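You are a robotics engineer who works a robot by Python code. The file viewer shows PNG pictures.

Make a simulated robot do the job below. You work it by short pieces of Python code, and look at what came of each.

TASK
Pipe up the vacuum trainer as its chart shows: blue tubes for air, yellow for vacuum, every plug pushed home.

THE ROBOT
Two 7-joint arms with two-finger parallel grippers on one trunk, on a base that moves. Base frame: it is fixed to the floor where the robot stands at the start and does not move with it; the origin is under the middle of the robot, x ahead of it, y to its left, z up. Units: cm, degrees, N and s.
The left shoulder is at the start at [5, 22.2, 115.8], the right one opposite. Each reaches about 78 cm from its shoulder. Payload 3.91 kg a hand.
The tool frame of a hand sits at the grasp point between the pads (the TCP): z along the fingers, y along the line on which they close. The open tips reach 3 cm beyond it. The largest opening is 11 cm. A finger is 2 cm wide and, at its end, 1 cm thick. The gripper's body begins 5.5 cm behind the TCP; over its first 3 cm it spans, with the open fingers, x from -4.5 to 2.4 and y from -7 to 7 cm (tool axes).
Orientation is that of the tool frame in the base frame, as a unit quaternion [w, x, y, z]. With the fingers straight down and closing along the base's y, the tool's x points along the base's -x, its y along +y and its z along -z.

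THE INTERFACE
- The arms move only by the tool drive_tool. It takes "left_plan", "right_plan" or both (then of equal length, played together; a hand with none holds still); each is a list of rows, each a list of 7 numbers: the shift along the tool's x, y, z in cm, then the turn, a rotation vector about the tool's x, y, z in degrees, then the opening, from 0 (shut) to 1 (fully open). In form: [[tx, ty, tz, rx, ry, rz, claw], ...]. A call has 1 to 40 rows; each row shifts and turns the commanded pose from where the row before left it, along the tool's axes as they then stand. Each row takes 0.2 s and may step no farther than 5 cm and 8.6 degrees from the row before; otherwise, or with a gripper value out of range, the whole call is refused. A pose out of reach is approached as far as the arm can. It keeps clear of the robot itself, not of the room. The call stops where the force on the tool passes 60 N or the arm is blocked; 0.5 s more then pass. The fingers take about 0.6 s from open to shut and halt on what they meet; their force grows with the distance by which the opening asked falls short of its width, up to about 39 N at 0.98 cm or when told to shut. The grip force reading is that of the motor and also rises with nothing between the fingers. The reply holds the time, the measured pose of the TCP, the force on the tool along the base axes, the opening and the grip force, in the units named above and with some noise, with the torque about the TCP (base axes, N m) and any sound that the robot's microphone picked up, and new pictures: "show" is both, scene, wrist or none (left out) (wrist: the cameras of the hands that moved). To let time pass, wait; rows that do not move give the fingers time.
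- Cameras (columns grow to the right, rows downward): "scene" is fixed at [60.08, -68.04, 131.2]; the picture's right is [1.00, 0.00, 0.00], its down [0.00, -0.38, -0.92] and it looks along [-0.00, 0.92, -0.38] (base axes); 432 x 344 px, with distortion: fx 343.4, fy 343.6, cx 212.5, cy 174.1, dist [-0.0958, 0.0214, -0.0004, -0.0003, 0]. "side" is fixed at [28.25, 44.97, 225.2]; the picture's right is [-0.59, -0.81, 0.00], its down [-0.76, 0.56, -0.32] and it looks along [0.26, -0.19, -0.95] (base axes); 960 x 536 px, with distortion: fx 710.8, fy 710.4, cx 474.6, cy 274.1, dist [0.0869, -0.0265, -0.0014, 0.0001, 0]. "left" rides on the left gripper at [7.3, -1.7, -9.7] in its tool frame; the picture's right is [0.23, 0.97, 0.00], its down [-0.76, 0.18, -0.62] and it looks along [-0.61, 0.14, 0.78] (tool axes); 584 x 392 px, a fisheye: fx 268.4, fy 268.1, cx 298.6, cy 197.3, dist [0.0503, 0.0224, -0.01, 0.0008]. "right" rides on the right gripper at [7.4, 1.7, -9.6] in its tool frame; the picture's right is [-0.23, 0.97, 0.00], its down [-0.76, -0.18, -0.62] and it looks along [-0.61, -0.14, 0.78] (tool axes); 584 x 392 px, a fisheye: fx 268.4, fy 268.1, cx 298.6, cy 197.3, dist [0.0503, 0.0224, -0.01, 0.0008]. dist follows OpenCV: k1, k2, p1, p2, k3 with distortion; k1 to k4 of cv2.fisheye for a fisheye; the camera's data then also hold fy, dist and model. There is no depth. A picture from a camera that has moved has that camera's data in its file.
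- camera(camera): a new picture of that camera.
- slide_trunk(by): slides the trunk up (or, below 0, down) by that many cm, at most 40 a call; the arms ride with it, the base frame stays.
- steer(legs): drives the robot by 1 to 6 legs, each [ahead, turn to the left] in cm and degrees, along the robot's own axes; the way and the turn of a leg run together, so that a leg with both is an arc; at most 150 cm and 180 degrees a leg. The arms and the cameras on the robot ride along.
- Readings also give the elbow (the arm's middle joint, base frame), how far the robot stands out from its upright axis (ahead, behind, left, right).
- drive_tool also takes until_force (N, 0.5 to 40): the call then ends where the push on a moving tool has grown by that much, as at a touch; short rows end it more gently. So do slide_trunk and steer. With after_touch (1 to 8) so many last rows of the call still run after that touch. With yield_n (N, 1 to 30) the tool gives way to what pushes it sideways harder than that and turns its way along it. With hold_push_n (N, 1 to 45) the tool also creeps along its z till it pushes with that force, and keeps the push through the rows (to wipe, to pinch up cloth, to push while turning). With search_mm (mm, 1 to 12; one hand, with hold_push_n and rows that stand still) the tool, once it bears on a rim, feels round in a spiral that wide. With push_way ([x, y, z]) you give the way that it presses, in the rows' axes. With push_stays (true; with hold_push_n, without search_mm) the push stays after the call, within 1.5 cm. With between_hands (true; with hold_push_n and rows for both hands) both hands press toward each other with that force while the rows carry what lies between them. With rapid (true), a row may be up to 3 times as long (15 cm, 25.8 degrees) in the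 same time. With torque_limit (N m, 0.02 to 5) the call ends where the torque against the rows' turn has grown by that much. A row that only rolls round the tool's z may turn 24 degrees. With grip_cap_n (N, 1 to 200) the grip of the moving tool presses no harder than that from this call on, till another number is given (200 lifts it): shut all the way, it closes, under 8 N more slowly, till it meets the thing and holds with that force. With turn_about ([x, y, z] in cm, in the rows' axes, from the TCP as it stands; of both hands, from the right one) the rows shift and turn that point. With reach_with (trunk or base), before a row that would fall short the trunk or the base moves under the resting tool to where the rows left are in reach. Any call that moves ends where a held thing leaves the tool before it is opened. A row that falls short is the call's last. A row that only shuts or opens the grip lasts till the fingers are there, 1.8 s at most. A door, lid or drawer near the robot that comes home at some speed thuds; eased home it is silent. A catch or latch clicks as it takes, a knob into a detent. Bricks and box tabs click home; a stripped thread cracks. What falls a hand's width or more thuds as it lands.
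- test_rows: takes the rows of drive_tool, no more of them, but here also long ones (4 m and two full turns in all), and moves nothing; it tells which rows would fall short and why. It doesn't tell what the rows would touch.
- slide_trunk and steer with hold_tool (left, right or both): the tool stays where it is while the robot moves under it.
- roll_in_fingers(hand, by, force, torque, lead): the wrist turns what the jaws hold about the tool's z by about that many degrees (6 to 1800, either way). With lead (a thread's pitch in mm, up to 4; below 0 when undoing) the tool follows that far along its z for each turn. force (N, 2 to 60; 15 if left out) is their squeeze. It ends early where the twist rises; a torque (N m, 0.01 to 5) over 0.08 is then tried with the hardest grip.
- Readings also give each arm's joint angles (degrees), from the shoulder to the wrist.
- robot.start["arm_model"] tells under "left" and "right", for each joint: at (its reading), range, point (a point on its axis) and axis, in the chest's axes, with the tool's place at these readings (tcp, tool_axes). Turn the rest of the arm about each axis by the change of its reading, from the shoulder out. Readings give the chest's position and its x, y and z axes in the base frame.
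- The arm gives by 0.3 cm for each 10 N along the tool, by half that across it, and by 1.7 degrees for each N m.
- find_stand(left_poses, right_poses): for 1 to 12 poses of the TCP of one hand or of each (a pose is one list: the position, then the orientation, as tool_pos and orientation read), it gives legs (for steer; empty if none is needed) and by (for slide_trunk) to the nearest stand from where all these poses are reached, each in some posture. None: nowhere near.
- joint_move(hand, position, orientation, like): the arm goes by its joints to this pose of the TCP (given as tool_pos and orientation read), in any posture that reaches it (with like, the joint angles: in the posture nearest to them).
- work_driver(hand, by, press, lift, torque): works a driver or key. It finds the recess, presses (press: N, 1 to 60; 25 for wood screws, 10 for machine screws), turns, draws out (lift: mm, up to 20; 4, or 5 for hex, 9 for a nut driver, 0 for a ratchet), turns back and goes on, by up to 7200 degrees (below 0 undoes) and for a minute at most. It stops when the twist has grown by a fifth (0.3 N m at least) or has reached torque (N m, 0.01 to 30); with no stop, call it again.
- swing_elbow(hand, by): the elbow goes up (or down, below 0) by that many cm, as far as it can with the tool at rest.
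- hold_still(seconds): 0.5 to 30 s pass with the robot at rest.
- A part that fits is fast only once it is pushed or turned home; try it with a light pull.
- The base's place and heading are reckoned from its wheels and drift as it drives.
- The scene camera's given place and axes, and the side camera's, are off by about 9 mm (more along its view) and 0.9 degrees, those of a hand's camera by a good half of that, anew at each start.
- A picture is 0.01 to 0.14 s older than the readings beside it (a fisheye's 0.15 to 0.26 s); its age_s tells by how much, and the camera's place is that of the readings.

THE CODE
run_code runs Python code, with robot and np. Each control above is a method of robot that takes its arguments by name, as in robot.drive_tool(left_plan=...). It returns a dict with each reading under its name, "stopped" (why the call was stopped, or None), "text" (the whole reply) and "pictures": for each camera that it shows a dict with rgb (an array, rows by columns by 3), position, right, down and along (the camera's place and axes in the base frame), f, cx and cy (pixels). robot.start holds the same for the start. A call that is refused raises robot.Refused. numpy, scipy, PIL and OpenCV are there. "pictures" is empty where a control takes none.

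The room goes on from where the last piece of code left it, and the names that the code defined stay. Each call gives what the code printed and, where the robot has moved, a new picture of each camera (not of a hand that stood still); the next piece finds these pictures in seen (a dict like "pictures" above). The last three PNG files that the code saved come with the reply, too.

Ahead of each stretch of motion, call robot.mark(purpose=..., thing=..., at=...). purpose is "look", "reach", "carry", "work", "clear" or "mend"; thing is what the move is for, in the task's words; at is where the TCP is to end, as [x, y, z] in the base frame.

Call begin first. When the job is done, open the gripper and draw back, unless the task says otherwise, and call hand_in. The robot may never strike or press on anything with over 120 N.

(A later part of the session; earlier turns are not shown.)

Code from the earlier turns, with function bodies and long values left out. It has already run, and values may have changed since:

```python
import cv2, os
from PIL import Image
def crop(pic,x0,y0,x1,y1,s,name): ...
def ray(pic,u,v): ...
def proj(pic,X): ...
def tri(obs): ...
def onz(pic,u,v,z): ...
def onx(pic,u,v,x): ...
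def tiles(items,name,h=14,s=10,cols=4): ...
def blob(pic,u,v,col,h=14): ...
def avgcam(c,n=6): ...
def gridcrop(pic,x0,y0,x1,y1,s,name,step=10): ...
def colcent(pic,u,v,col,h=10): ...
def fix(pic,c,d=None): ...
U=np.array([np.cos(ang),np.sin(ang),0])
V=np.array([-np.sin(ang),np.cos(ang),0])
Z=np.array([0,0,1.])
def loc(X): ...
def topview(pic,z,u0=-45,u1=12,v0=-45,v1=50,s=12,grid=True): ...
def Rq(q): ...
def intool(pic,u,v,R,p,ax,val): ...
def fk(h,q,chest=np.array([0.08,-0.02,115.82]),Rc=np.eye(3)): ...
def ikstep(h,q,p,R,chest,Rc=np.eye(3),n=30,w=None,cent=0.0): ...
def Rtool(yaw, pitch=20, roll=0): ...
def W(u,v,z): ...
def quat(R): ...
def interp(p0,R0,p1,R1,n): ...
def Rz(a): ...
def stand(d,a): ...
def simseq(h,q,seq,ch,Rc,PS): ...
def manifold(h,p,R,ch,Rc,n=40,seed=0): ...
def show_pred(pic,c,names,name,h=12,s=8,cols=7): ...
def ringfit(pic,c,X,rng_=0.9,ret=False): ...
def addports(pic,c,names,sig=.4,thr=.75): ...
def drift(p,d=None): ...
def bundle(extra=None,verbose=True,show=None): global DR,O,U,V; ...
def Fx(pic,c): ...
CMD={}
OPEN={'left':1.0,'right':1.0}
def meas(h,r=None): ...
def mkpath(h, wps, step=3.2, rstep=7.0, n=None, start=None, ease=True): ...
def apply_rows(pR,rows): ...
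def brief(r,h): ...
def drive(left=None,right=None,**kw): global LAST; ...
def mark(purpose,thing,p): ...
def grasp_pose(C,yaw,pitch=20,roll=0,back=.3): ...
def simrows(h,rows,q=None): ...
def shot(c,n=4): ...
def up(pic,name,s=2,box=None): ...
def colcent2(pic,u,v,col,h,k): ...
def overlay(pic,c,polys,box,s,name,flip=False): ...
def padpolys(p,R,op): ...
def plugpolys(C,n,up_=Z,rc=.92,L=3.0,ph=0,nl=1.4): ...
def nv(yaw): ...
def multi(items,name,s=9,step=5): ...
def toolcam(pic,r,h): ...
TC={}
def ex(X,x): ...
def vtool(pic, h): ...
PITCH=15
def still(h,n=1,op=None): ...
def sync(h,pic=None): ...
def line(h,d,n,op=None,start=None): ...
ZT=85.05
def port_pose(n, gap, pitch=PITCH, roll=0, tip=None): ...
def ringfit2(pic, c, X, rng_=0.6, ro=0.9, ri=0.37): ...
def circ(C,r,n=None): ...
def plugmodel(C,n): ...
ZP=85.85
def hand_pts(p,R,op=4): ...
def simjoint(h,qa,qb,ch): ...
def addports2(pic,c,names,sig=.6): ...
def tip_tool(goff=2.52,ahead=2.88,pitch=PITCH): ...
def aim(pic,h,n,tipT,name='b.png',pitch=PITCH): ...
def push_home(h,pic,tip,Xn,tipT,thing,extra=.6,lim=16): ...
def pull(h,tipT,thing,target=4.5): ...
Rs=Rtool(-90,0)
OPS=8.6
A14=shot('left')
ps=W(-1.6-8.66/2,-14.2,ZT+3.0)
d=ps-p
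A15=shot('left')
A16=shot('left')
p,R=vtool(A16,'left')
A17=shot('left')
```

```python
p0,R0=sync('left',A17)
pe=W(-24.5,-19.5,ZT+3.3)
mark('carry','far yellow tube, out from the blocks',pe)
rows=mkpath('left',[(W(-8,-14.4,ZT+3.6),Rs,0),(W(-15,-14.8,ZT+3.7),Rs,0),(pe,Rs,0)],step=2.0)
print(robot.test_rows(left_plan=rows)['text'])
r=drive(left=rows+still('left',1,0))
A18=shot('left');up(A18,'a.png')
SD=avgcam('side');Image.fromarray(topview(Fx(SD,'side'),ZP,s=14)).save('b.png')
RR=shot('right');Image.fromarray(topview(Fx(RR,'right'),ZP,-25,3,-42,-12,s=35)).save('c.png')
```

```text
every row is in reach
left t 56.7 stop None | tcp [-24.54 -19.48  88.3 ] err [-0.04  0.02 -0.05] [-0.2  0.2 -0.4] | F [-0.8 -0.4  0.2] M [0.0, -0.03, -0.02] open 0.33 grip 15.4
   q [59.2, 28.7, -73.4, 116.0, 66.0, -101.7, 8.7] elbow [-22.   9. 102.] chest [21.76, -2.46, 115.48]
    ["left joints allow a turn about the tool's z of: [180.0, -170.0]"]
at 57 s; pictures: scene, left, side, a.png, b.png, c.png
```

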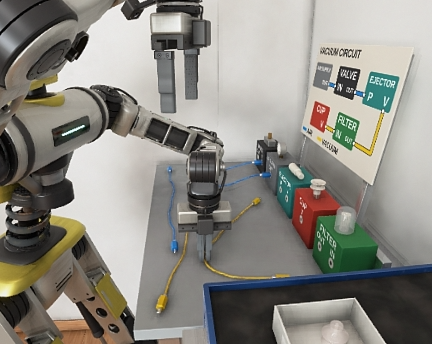

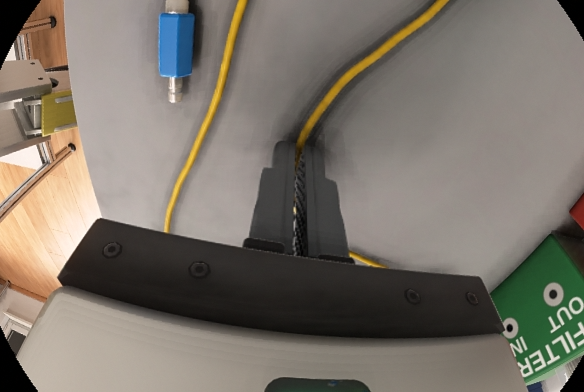

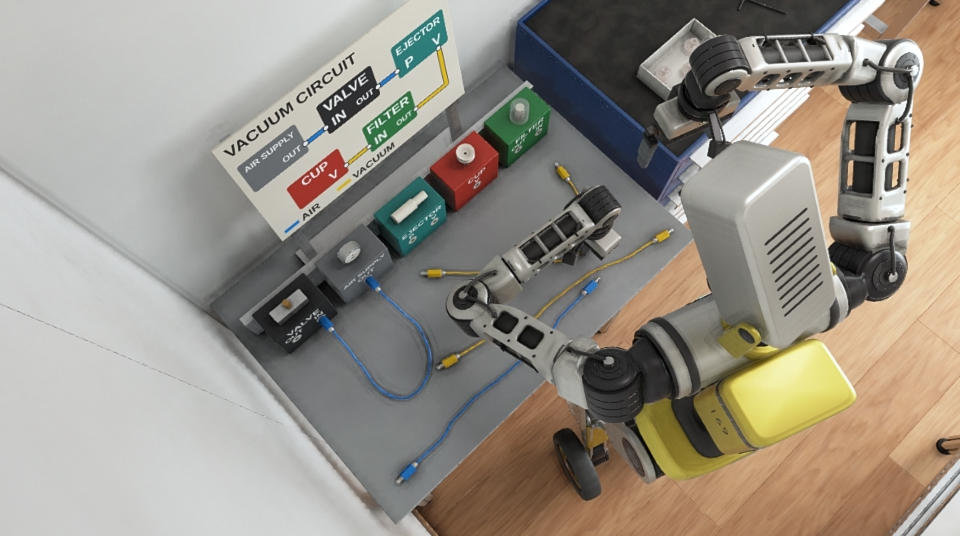

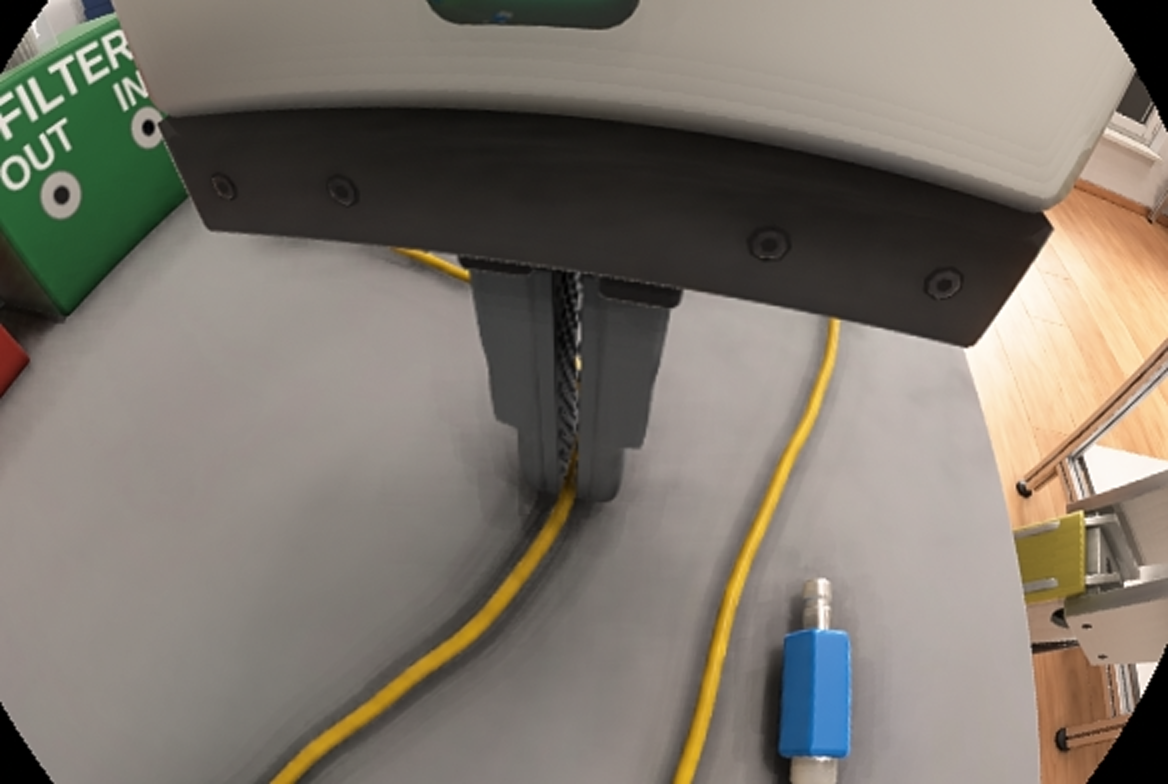

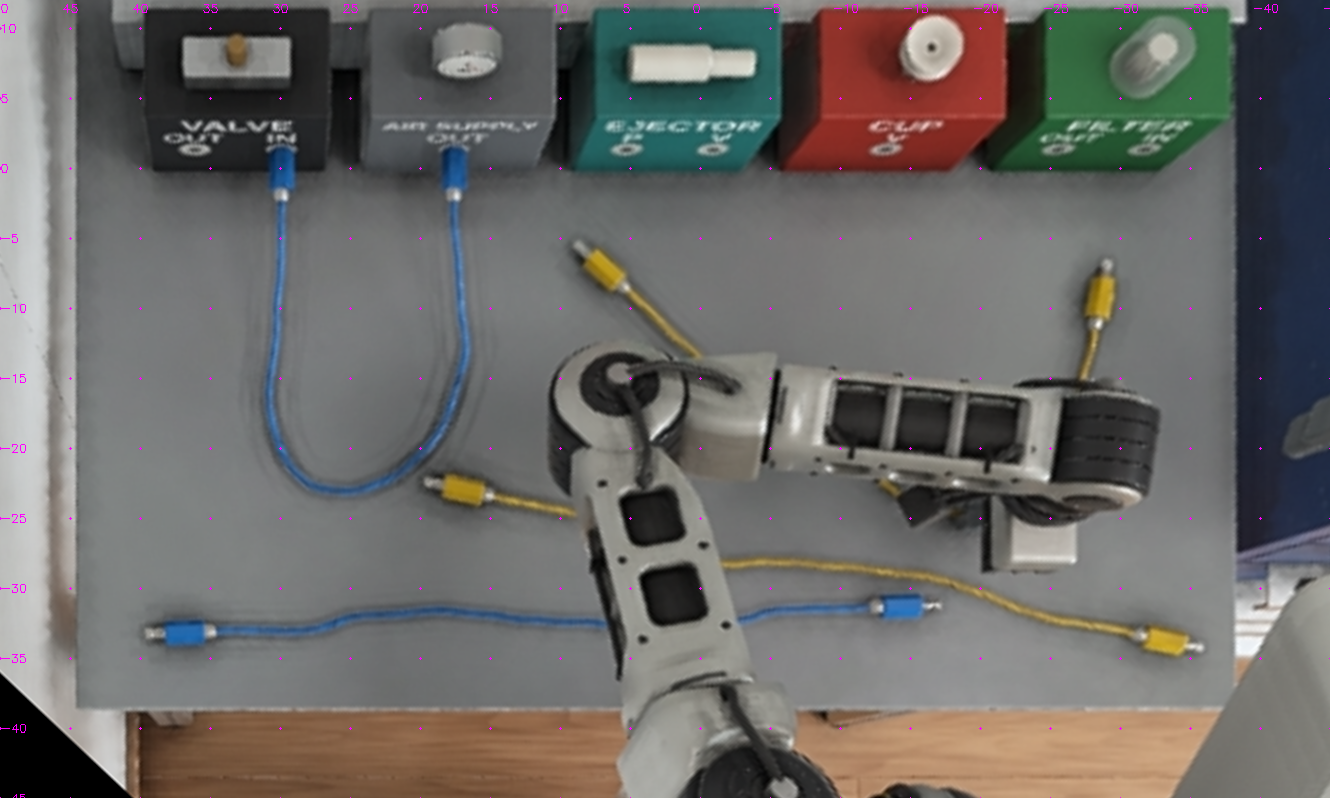

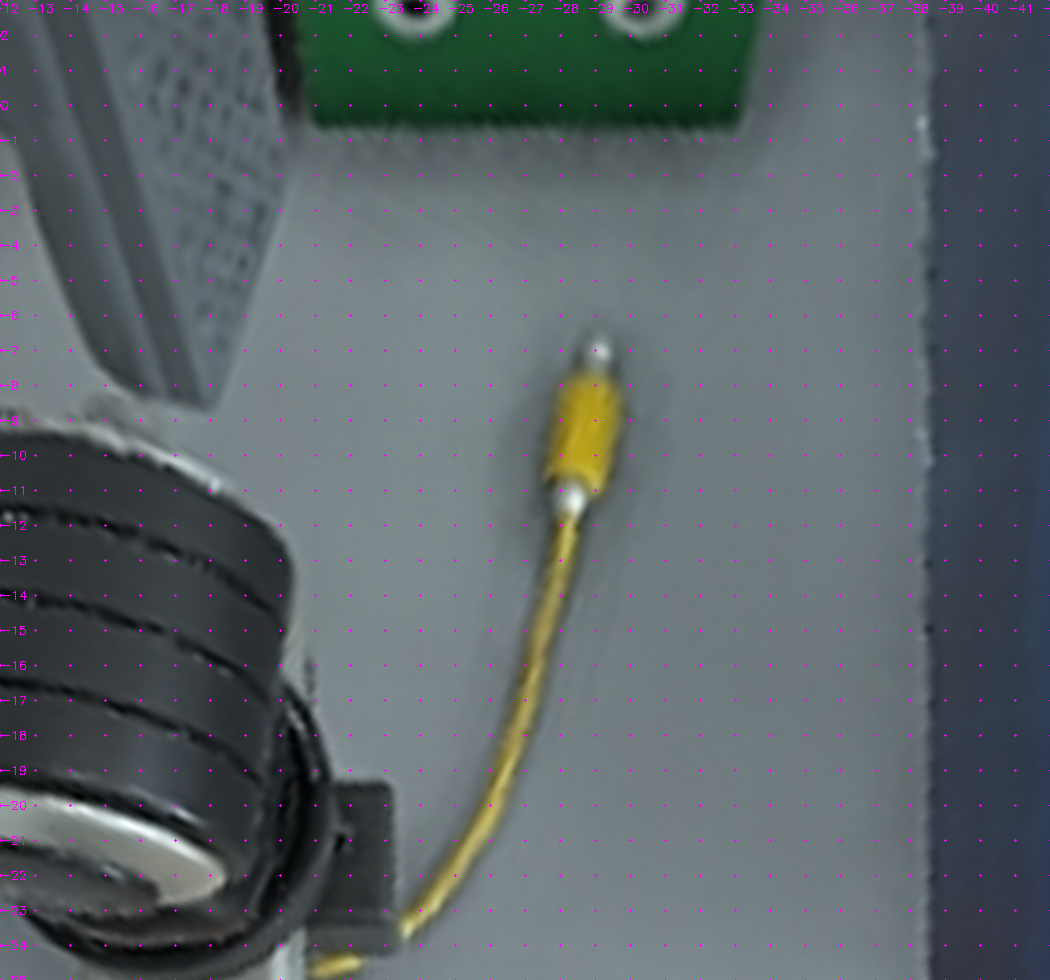

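```python
p0,R0=sync('left',A18)
C=W(-9.3,-28.6,ZP);YW=-9
pg,Rg=grasp_pose(C,YW,PITCH,back=.2)
pre=pg+4.5*Z-1.2*nv(YW)
mark('clear','far yellow tube',p0+3*Z)
rowsA=still('left',1,.32);OPEN['left']=.32
rowsB=mkpath('left',[(p0+2.8*Z+.8*U,Rtool(-86,1),.32),(W(-17,-25,93),Rtool(-42,9),.32),(pre,Rg,.32)],step=3)+still('left',1,.32)
print(robot.test_rows(left_plan=rowsA+rowsB)['text'])
r=drive(left=rowsA,grip_cap_n=200)
mark('reach','far yellow tube, right plug',pg)
r=drive(left=rowsB)
A19=shot('left');up(A19,'a.png')
def findplug(pic,c,col,u,v,name='b.png',h=5):
    s=40;p=Fx(pic,c);im=topview(p,ZP,u-h,u+h,v-h,v+h,s=s,grid=False);f=im.astype(float)
    sc=(f[...,2]-f[...,0]) if col=='B' else (0.5*(f[...,0]+f[...,1])-f[...,2])
    m=(sc>.4*np.percentile(sc,98)).astype(np.uint8)
    m=cv2.morphologyEx(m,cv2.MORPH_OPEN,cv2.getStructuringElement(cv2.MORPH_ELLIPSE,(37,37)))
    n,l,st,ce=cv2.connectedComponentsWithStats(m);i=1+np.argmin(np.hypot(ce[1:,0]-h*s,ce[1:,1]-h*s))
    hull=cv2.convexHull(np.argwhere(l==i)[:,::-1].astype(np.float32));M=cv2.moments(hull)
    cu,cv_=u+h-M['m01']/M['m00']/s,v+h-M['m10']/M['m00']/s
    im=topview(p,ZP,u-h,u+h,v-h,v+h,s=80)
    cv2.drawMarker(im,(int((v+h-cv_)*80),int((u+h-cu)*80)),(255,0,0),cv2.MARKER_CROSS,20,1)
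    return cu,cv_,im
def showplug(pic,c,col,u,v,yaw,name='b.png'):
    cu,cv_,im=findplug(pic,c,col,u,v);h=5
    a=np.radians(yaw)
    for o in(-.8,0,.8):
        q=[(int((v+h-(cv_+t*np.sin(a)+o*np.cos(a)))*80),int((u+h-(cu+t*np.cos(a)-o*np.sin(a)))*80)) for t in((-2.2,2.75) if o==0 else(-1.35,1.35))]
        cv2.line(im,q[0],q[1],(0,255,0),1)
    Image.fromarray(im).save(name);print('plug at',round(cu,2),round(cv_,2));return W(cu,cv_,ZP)
C=showplug(A19,'left','Y',-9,-29,YW)
```

```text
every row is in reach
left t 57.3 stop None | tcp [-24.54 -19.47  88.31] err [ 0.07 -0.11 -0.07] [-0.1  0.1 -0.3] | F [ 0.   0.3 -0.5] M [0.0, -0.01, 0.05] open 3.53 grip 0.1
   q [59.2, 28.7, -73.3, 116.0, 66.0, -101.8, 8.7] elbow [-22.   9. 102.] chest [21.76, -2.47, 115.48]
    ['left_mean force: [0.32, -0.67, -0.09]', 'right_mean force: [0.0, -0.02, 0.12]', "left joints allow a turn about the tool's z of: [180.0, -170.0]"]
left t 60.6 stop None | tcp [-11.07 -28.27  92.68] err [ 0.25  0.01 -0.1 ] [-0.3  0.2  0.3] | F [-0.6 -0.2 -0.2] M [0.0, -0.01, 0.01] open 3.53 grip 0.0
   q [67.3, 13.0, -68.1, 86.6, 51.7, -99.5, 72.7] elbow [-21.   0. 105.] chest [21.76, -2.47, 115.5]
    ["left joints allow a turn about the tool's z of: [250.0, -120.0]"]
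plug at -8.89 -28.62
at 61 s; pictures: scene, left, side, a.png, b.png
```

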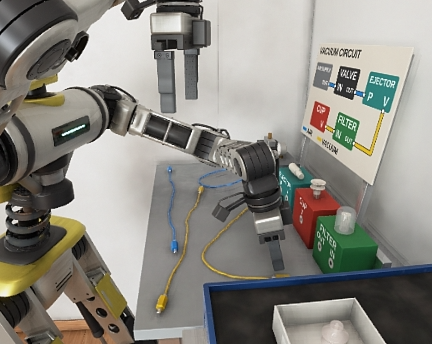

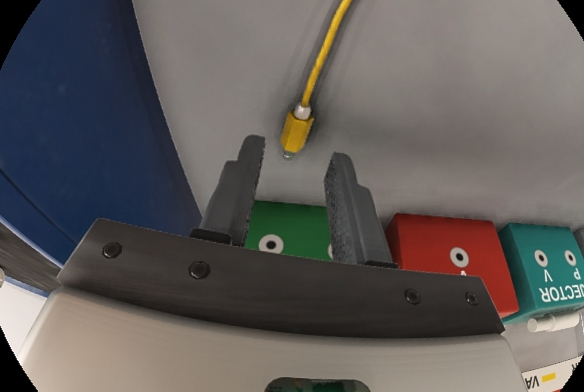

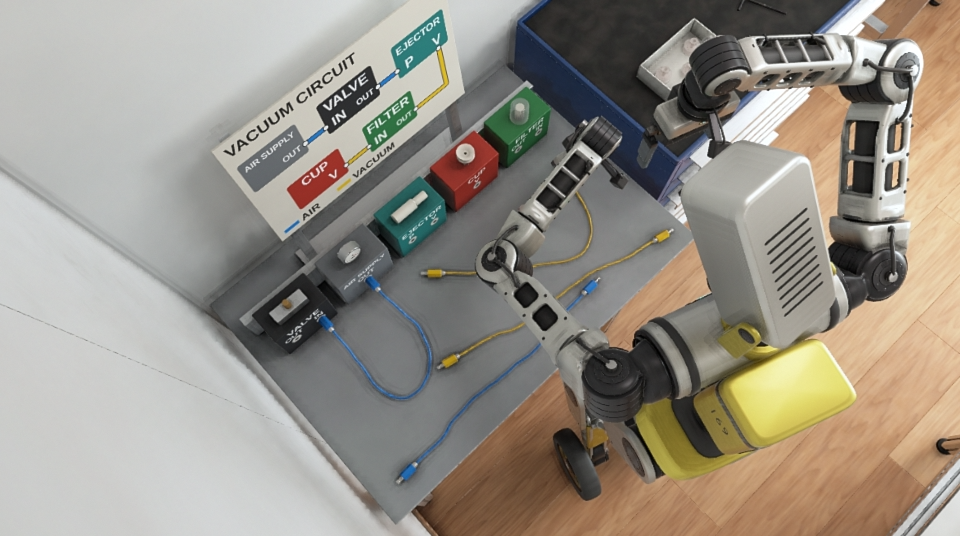

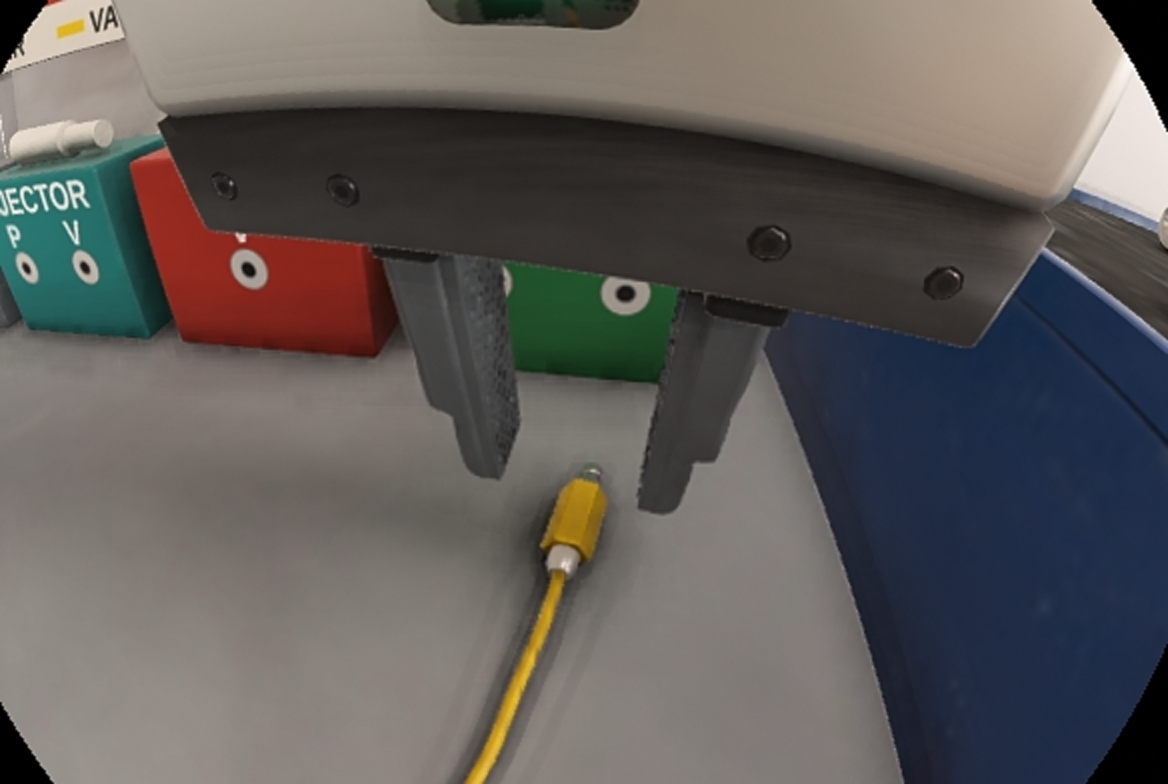

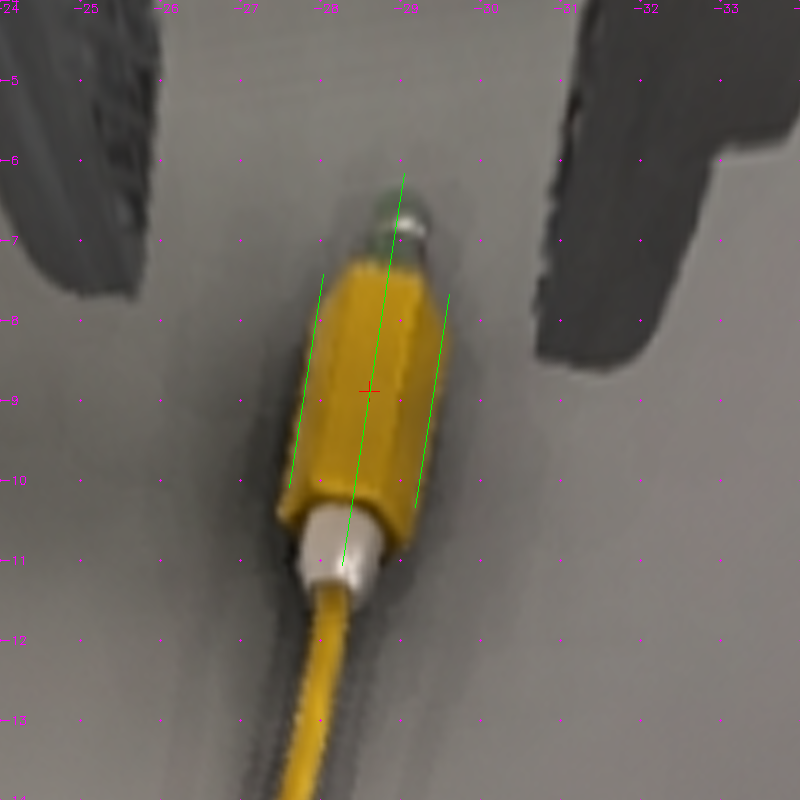

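```python
def grab(h,pic,C,yaw,roll=0,off=0,op=.32,back=.2):
    pg,Rg=grasp_pose(C,yaw,PITCH,roll=roll,back=back);pg=pg+off*np.cross(Z,nv(yaw))
    sync(h,pic)
    rows=mkpath(h,[(pg+.6*Z,Rg,op)],step=1.6)
    r=drive(**{h:rows})
    r=drive(**{h:line(h,-1.05*Z,4)},until_force=2.5)
    pic=shot(h);p,R=sync(h,pic);low=hand_pts(p,R,op*11)[:4,2].min();print('lowest',round(low,2),'dev',(R.T@(p-pg)).round(2))
    overlay(pic,h,padpolys(p,R,r[h+'_opening'])+plugmodel(C,nv(yaw)),(225,80,385,225),6,'c.png')
    assert abs(low-ZT)<.25,'stopped off the table height'
    r=drive(**{h:line(h,.05*Z,1)+still(h,1,0.0)})
    assert 1.3<r[h+'_opening']<1.8,'no plug'
    p=p+.05*Z;n=nv(yaw);ax=C+2.75*n;t=R.T@(ax-p);t[1]=0
    print('tip in tool',t.round(2),'nominal',tip_tool(2.52,2.88).round(2))
    return t
C=W(-9.05,-28.62,ZP)
TIP=grab('left',A19,C,-9)
pi,Ri=port_pose('F_OUT',1.4,tip=TIP)
mark('carry','far yellow tube, right plug to FILTER OUT',pi)
p0=CMD['left'][0]
r=drive(left=mkpath('left',[(p0+2.3*Z+1*U+1.3*V,Rtool(-5,PITCH),0),(pi,Ri,0)],step=2.0)+still('left',1,0))
A20=shot('left');tip,Xn=aim(A20,'left','F_OUT',TIP);up(A20,'a.png')
```

```text
left t 62.0 stop None | tcp [ -9.86 -28.53  88.8 ] err [ 0.04 -0.04 -0.08] [-0.2  0.2 -0.6] | F [ 0.6 -0.5  0. ] M [0.04, 0.01, -0.03] open 3.53 grip 0.0
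   q [64.5, 12.2, -69.9, 81.2, 48.9, -93.9, 69.5] elbow [-21.   0. 103.] chest [21.76, -2.46, 115.5]
    ["left joints allow a turn about the tool's z of: [250.0, -140.0]"]
left t 63.5 stop stopped in row 4 (left hand): the force on the tool changed by as much as was asked; the commanded pose now lies on the row's line, as far along as the tool got | tcp [-10.02 -28.68  88.18] err [-0.13 -0.19  0.35] [-0.1  0.2 -0.3] | F [-0.3  0.5 -0.1] M [0.0, 0.02, 0.04] open 3.53 grip 0.1
   q [64.0, 12.1, -70.1, 80.8, 48.4, -93.2, 69.4] elbow [-21.   0. 103.] chest [21.76, -2.47, 115.49]
    ["left joints allow a turn about the tool's z of: [250.0, -140.0]", "stopped in row 4 (left hand): the force on the tool changed by as much as was asked; the commanded pose now lies on the row's line, as far along as the tool got"]
lowest 85.05 dev [ 0.13 -0.02  0.04]
left t 64.1 stop None | tcp [-10.   -28.47  88.25] err [ 0.01  0.02 -0.01] [ 0.2 -0.3  0.1] | F [-0.1  0.2 -0.2] M [-0.01, 0.0, -0.01] open 1.55 grip 38.9
   q [64.0, 12.1, -70.3, 81.1, 48.1, -93.4, 69.5] elbow [-21.   0. 103.] chest [21.76, -2.46, 115.5]
    ["left joints allow a turn about the tool's z of: [250.0, -140.0]"]
tip in tool [-2.98  0.    3.29] nominal [-2.78  0.    3.27]
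left t 65.8 stop None | tcp [ -4.9  -24.1   92.11] err [ 0.22 -0.13 -0.04] [-0.  -0.5  0.1] | F [-0.1  0.  -1. ] M [0.02, 0.01, 0.0] open 1.55 grip 39.2
   q [67.5, 16.8, -65.1, 78.8, 49.9, -97.1, 70.2] elbow [-20.   3. 105.] chest [21.76, -2.47, 115.5]
    ["left joints allow a turn about the tool's z of: [250.0, -140.0]"]
tip [ -1.3  -24.16  89.8 ] port seen [  0.01 -24.05  89.71] model [  0.01 -23.98  89.74] score 50
at 66 s; pictures: scene, left, side, c.png, b.png, a.png
```

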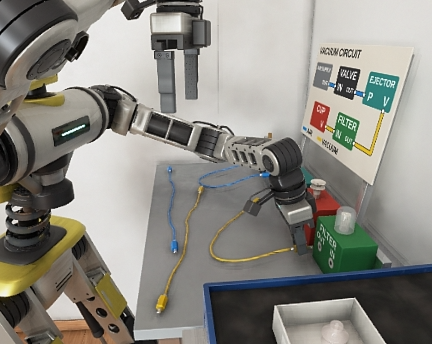

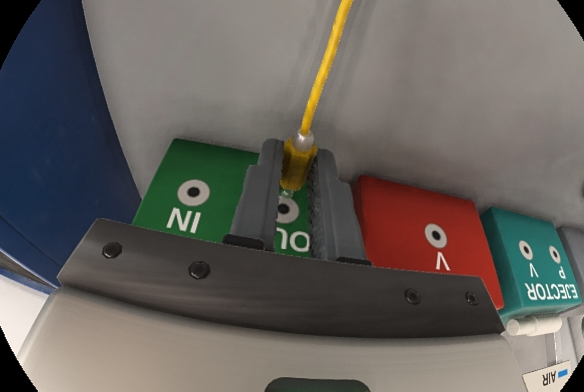

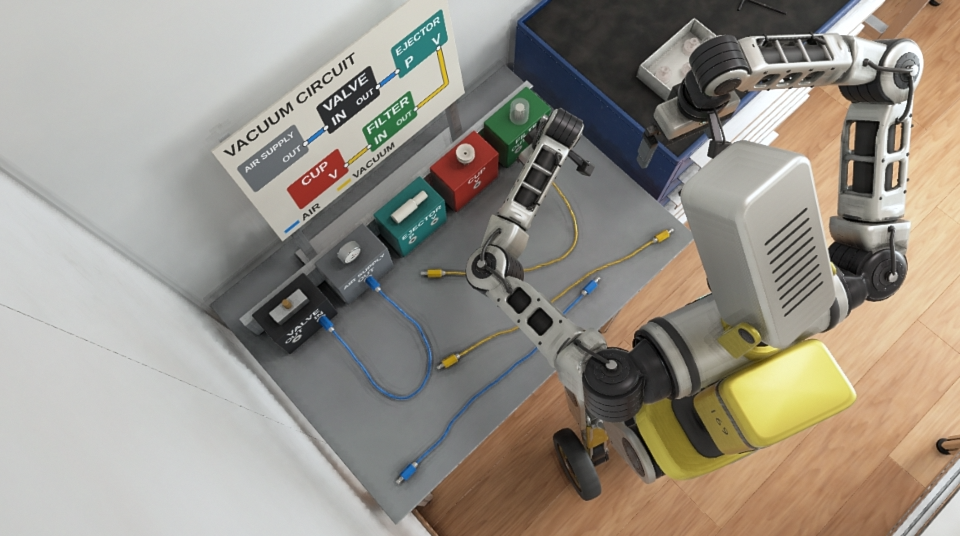

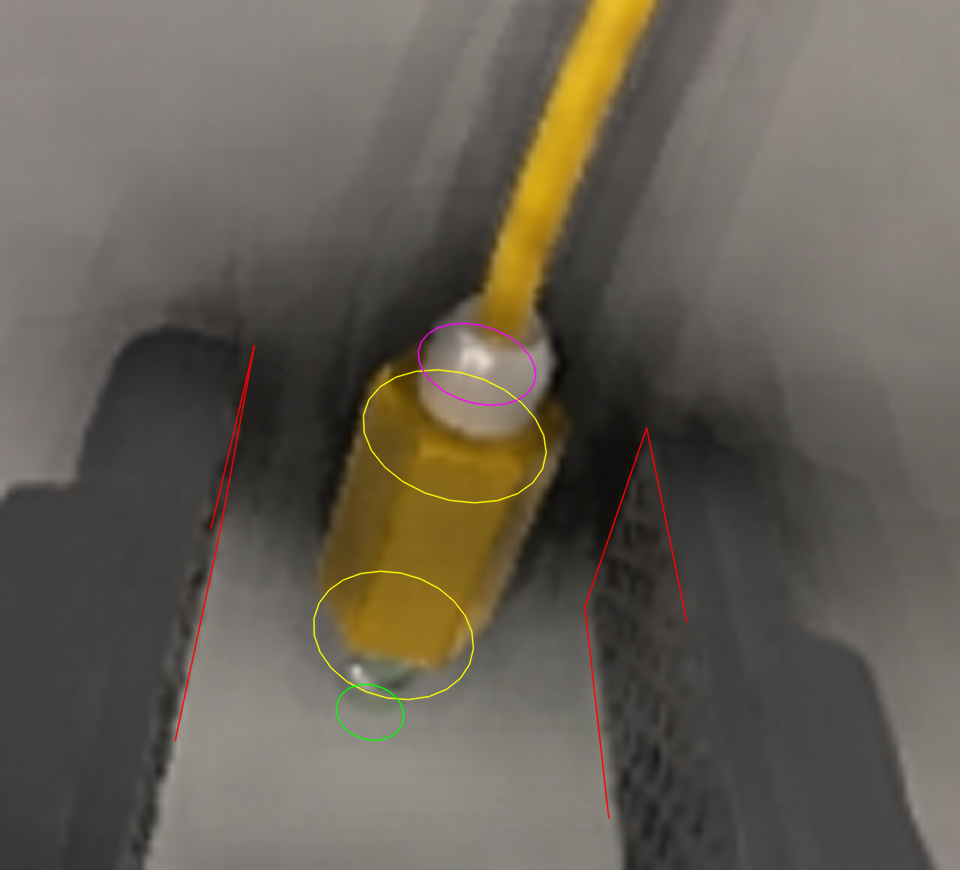

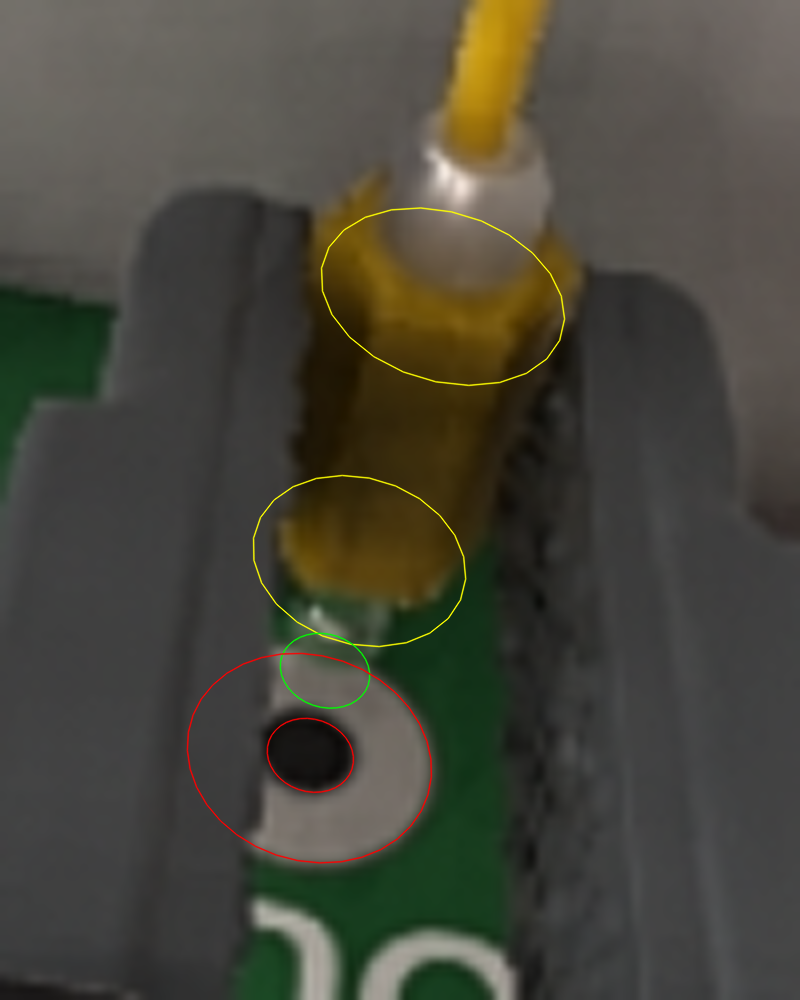

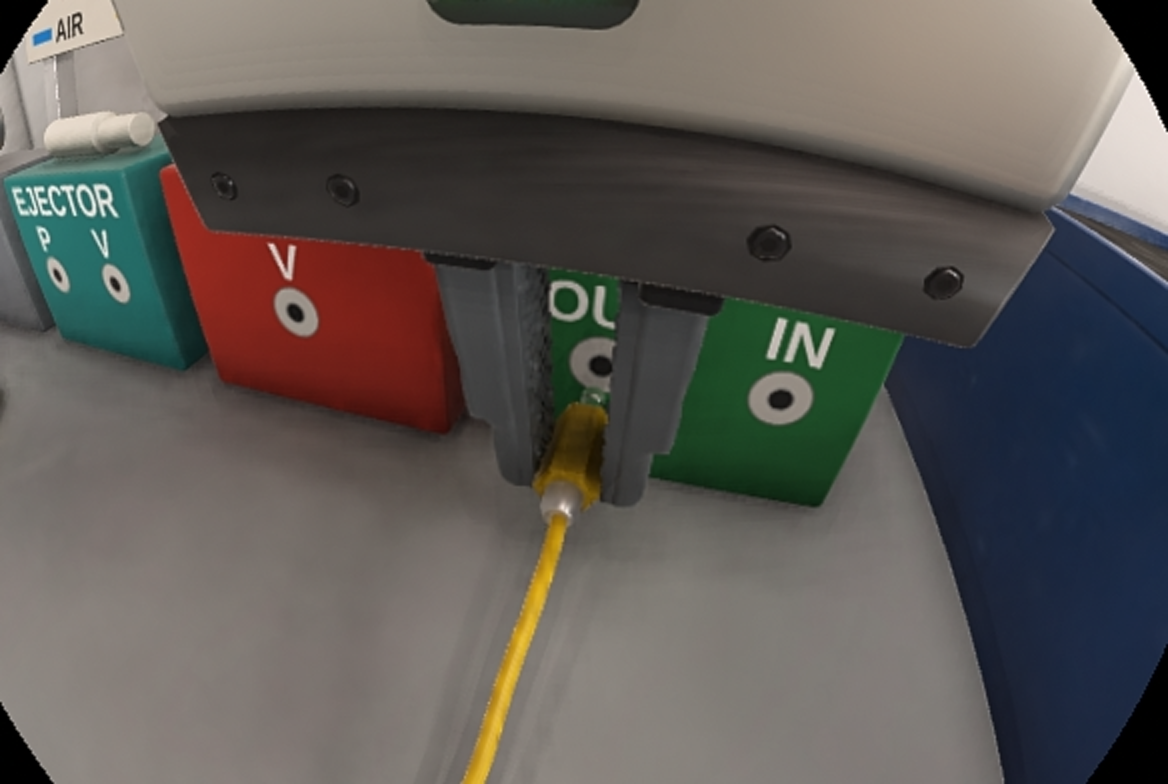

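```python
TIP=tip_tool(2.58,2.8);p,R=vtool(A20,'left');tip=p+R@TIP;print(loc(tip))
r,A21=push_home('left',A20,tip,Xn,TIP,'push the yellow plug into FILTER OUT')
if 'snap' in r['text']:
    r,A22=pull('left',TIP,'light pull on the yellow plug in FILTER OUT')
SD=avgcam('side');C=showplug(SD,'side','Y',-7,7,45,'a.png')
```

```text
[ -1.555 -24.165  89.705]
left t 68.8 stop None | tcp [ -2.07 -24.    92.12] err [-0.57  0.06 -0.06] [ 0.2  0.9 -0.5] | F [-14.6   3.2   2.9] M [0.09, 0.27, 0.03] open 1.55 grip 39.2
   q [69.5, 14.5, -64.4, 69.0, 50.6, -94.4, 63.7] elbow [-20.   1. 106.] chest [21.66, -2.46, 115.52]
    ["left joints allow a turn about the tool's z of: [240.0, -140.0]", 'heard: snap']
tip [  1.47 -24.05  89.82]
left t 69.6 stop None | tcp [ -1.97 -24.04  92.25] err [0.44 0.02 0.07] [-0.  -0.3 -0.4] | F [ 5.7 -1.  -0.5] M [0.02, -0.11, -0.03] open 1.55 grip 38.6
   q [69.0, 15.4, -64.4, 71.4, 49.6, -94.3, 65.0] elbow [-20.   2. 106.] chest [21.83, -2.43, 115.43]
    ['left_mean force: [6.1, -0.86, 0.26]', 'right_mean force: [-0.04, -0.8, -0.19]', "left joints allow a turn about the tool's z of: [240.0, -140.0]"]
tip [  1.34 -23.92  89.8 ] pull 6.0
plug at -7.24 6.87
at 70 s; pictures: scene, left, side, b.png, a.png
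```

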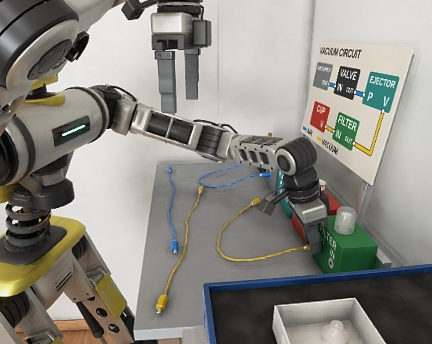

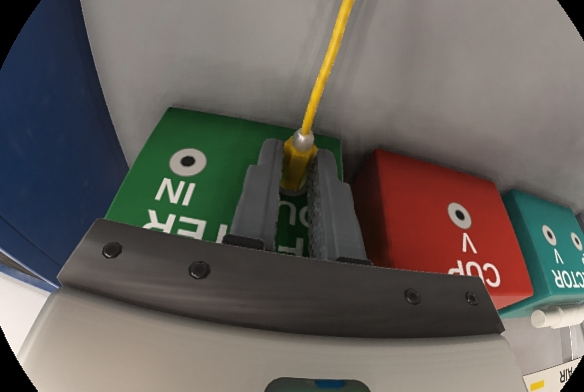

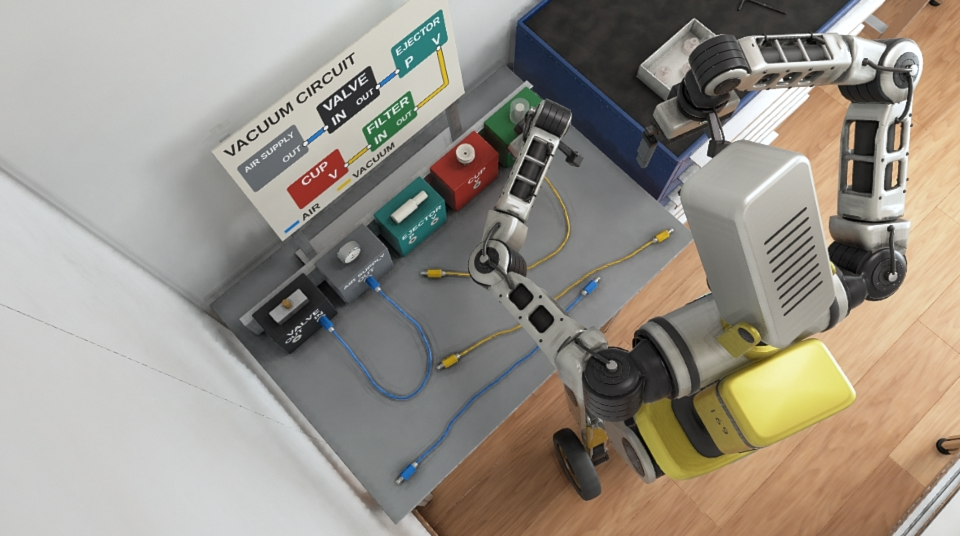

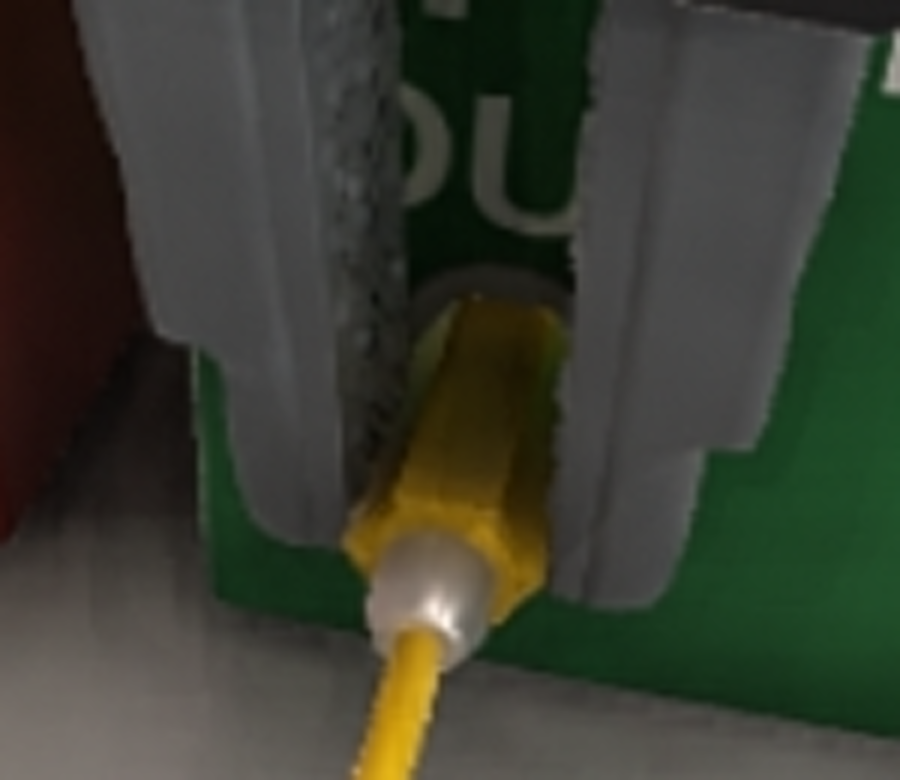

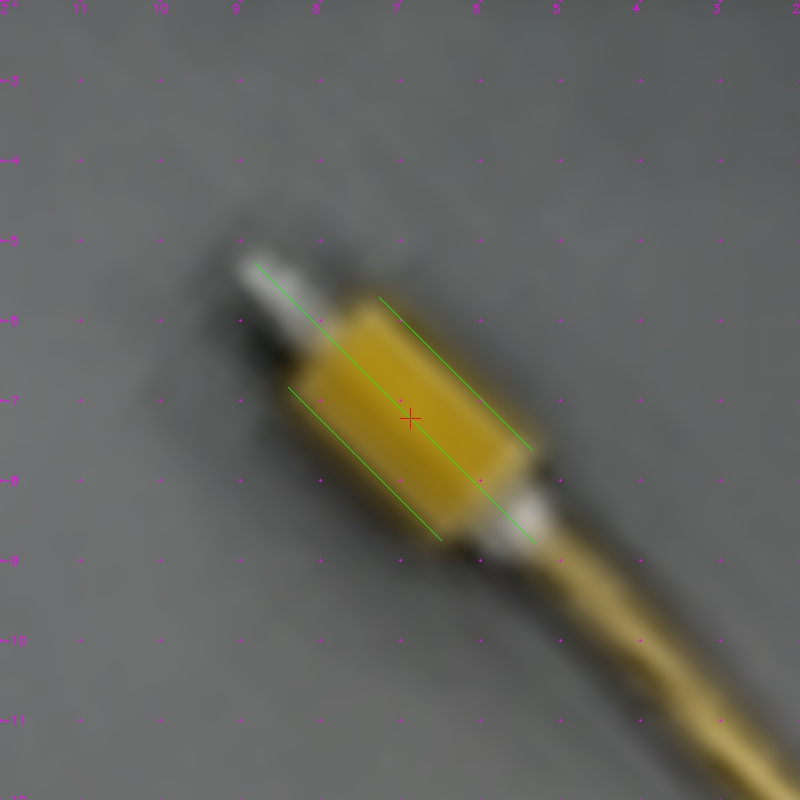

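```python
def release_to(h,pic,thing0,thing1,pg,Rg,yaw,vias,op=.32,up_=4.5,step=3.4,test=True):
    p0,R0=sync(h,pic);pre=pg+up_*Z-.27*up_*nv(yaw)
    rowsA=still(h,1,.32);OPEN[h]=.32
    rowsB=mkpath(h,[(p0+3.2*Z-2*U,R0,.32)]+vias+[(pre,Rg,op)],step=step)+still(h,1,op)
    t=robot.test_rows(**{h+'_plan':rowsA+rowsB+line(h,pg-pre,2,op=op,start=(pre,Rg))})['text'];print(t)
    if not t.startswith('every'): OPEN[h]=0;return None
    mark('clear',thing0,p0+3.2*Z-2*U);drive(**{h:rowsA})
    mark('reach',thing1,pg);drive(**{h:rowsB})
    return shot(h)
YW=46;pg,Rg=grasp_pose(C,YW,PITCH,back=.2)
A23=release_to('left',A22,'yellow plug in FILTER OUT','far yellow tube, left plug',pg,Rg,YW,[(W(-8,-12,96),Rtool(18,PITCH),.32)])
if A23 is not None:
    up(A23,'a.png');C2=showplug(A23,'left','Y',-7,7,YW)
```

```text
every row is in reach
left t 70.6 stop None | tcp [ -2.16 -23.92  92.2 ] err [-0.   -0.   -0.05] [-0.1 -0.2 -0.2] | F [-0.1 -0.7  0.6] M [0.01, -0.01, 0.01] open 3.53 grip 0.0
   q [68.9, 15.4, -64.4, 71.5, 49.5, -94.3, 65.1] elbow [-20.   2. 106.] chest [21.85, -2.45, 115.5]
    ['left_mean force: [0.06, 0.31, -0.14]', 'right_mean force: [0.24, 0.25, -0.02]', "left joints allow a turn about the tool's z of: [240.0, -140.0]"]
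left t 73.4 stop None | tcp [-9.    5.33 92.84] err [-0.33 -0.05  0.06] [-0.   0.4 -0.2] | F [ 0.6 -0.6  0. ] M [0.0, 0.04, 0.02] open 3.53 grip 0.0
   q [61.0, 66.5, -63.0, 111.6, 65.4, -98.4, 104.3] elbow [-28.  26. 110.] chest [21.85, -2.43, 115.45]
    ["left joints allow a turn about the tool's z of: [280.0, -70.0]"]
plug at -6.99 7.29
at 73 s; pictures: scene, left, side, a.png, b.png
```

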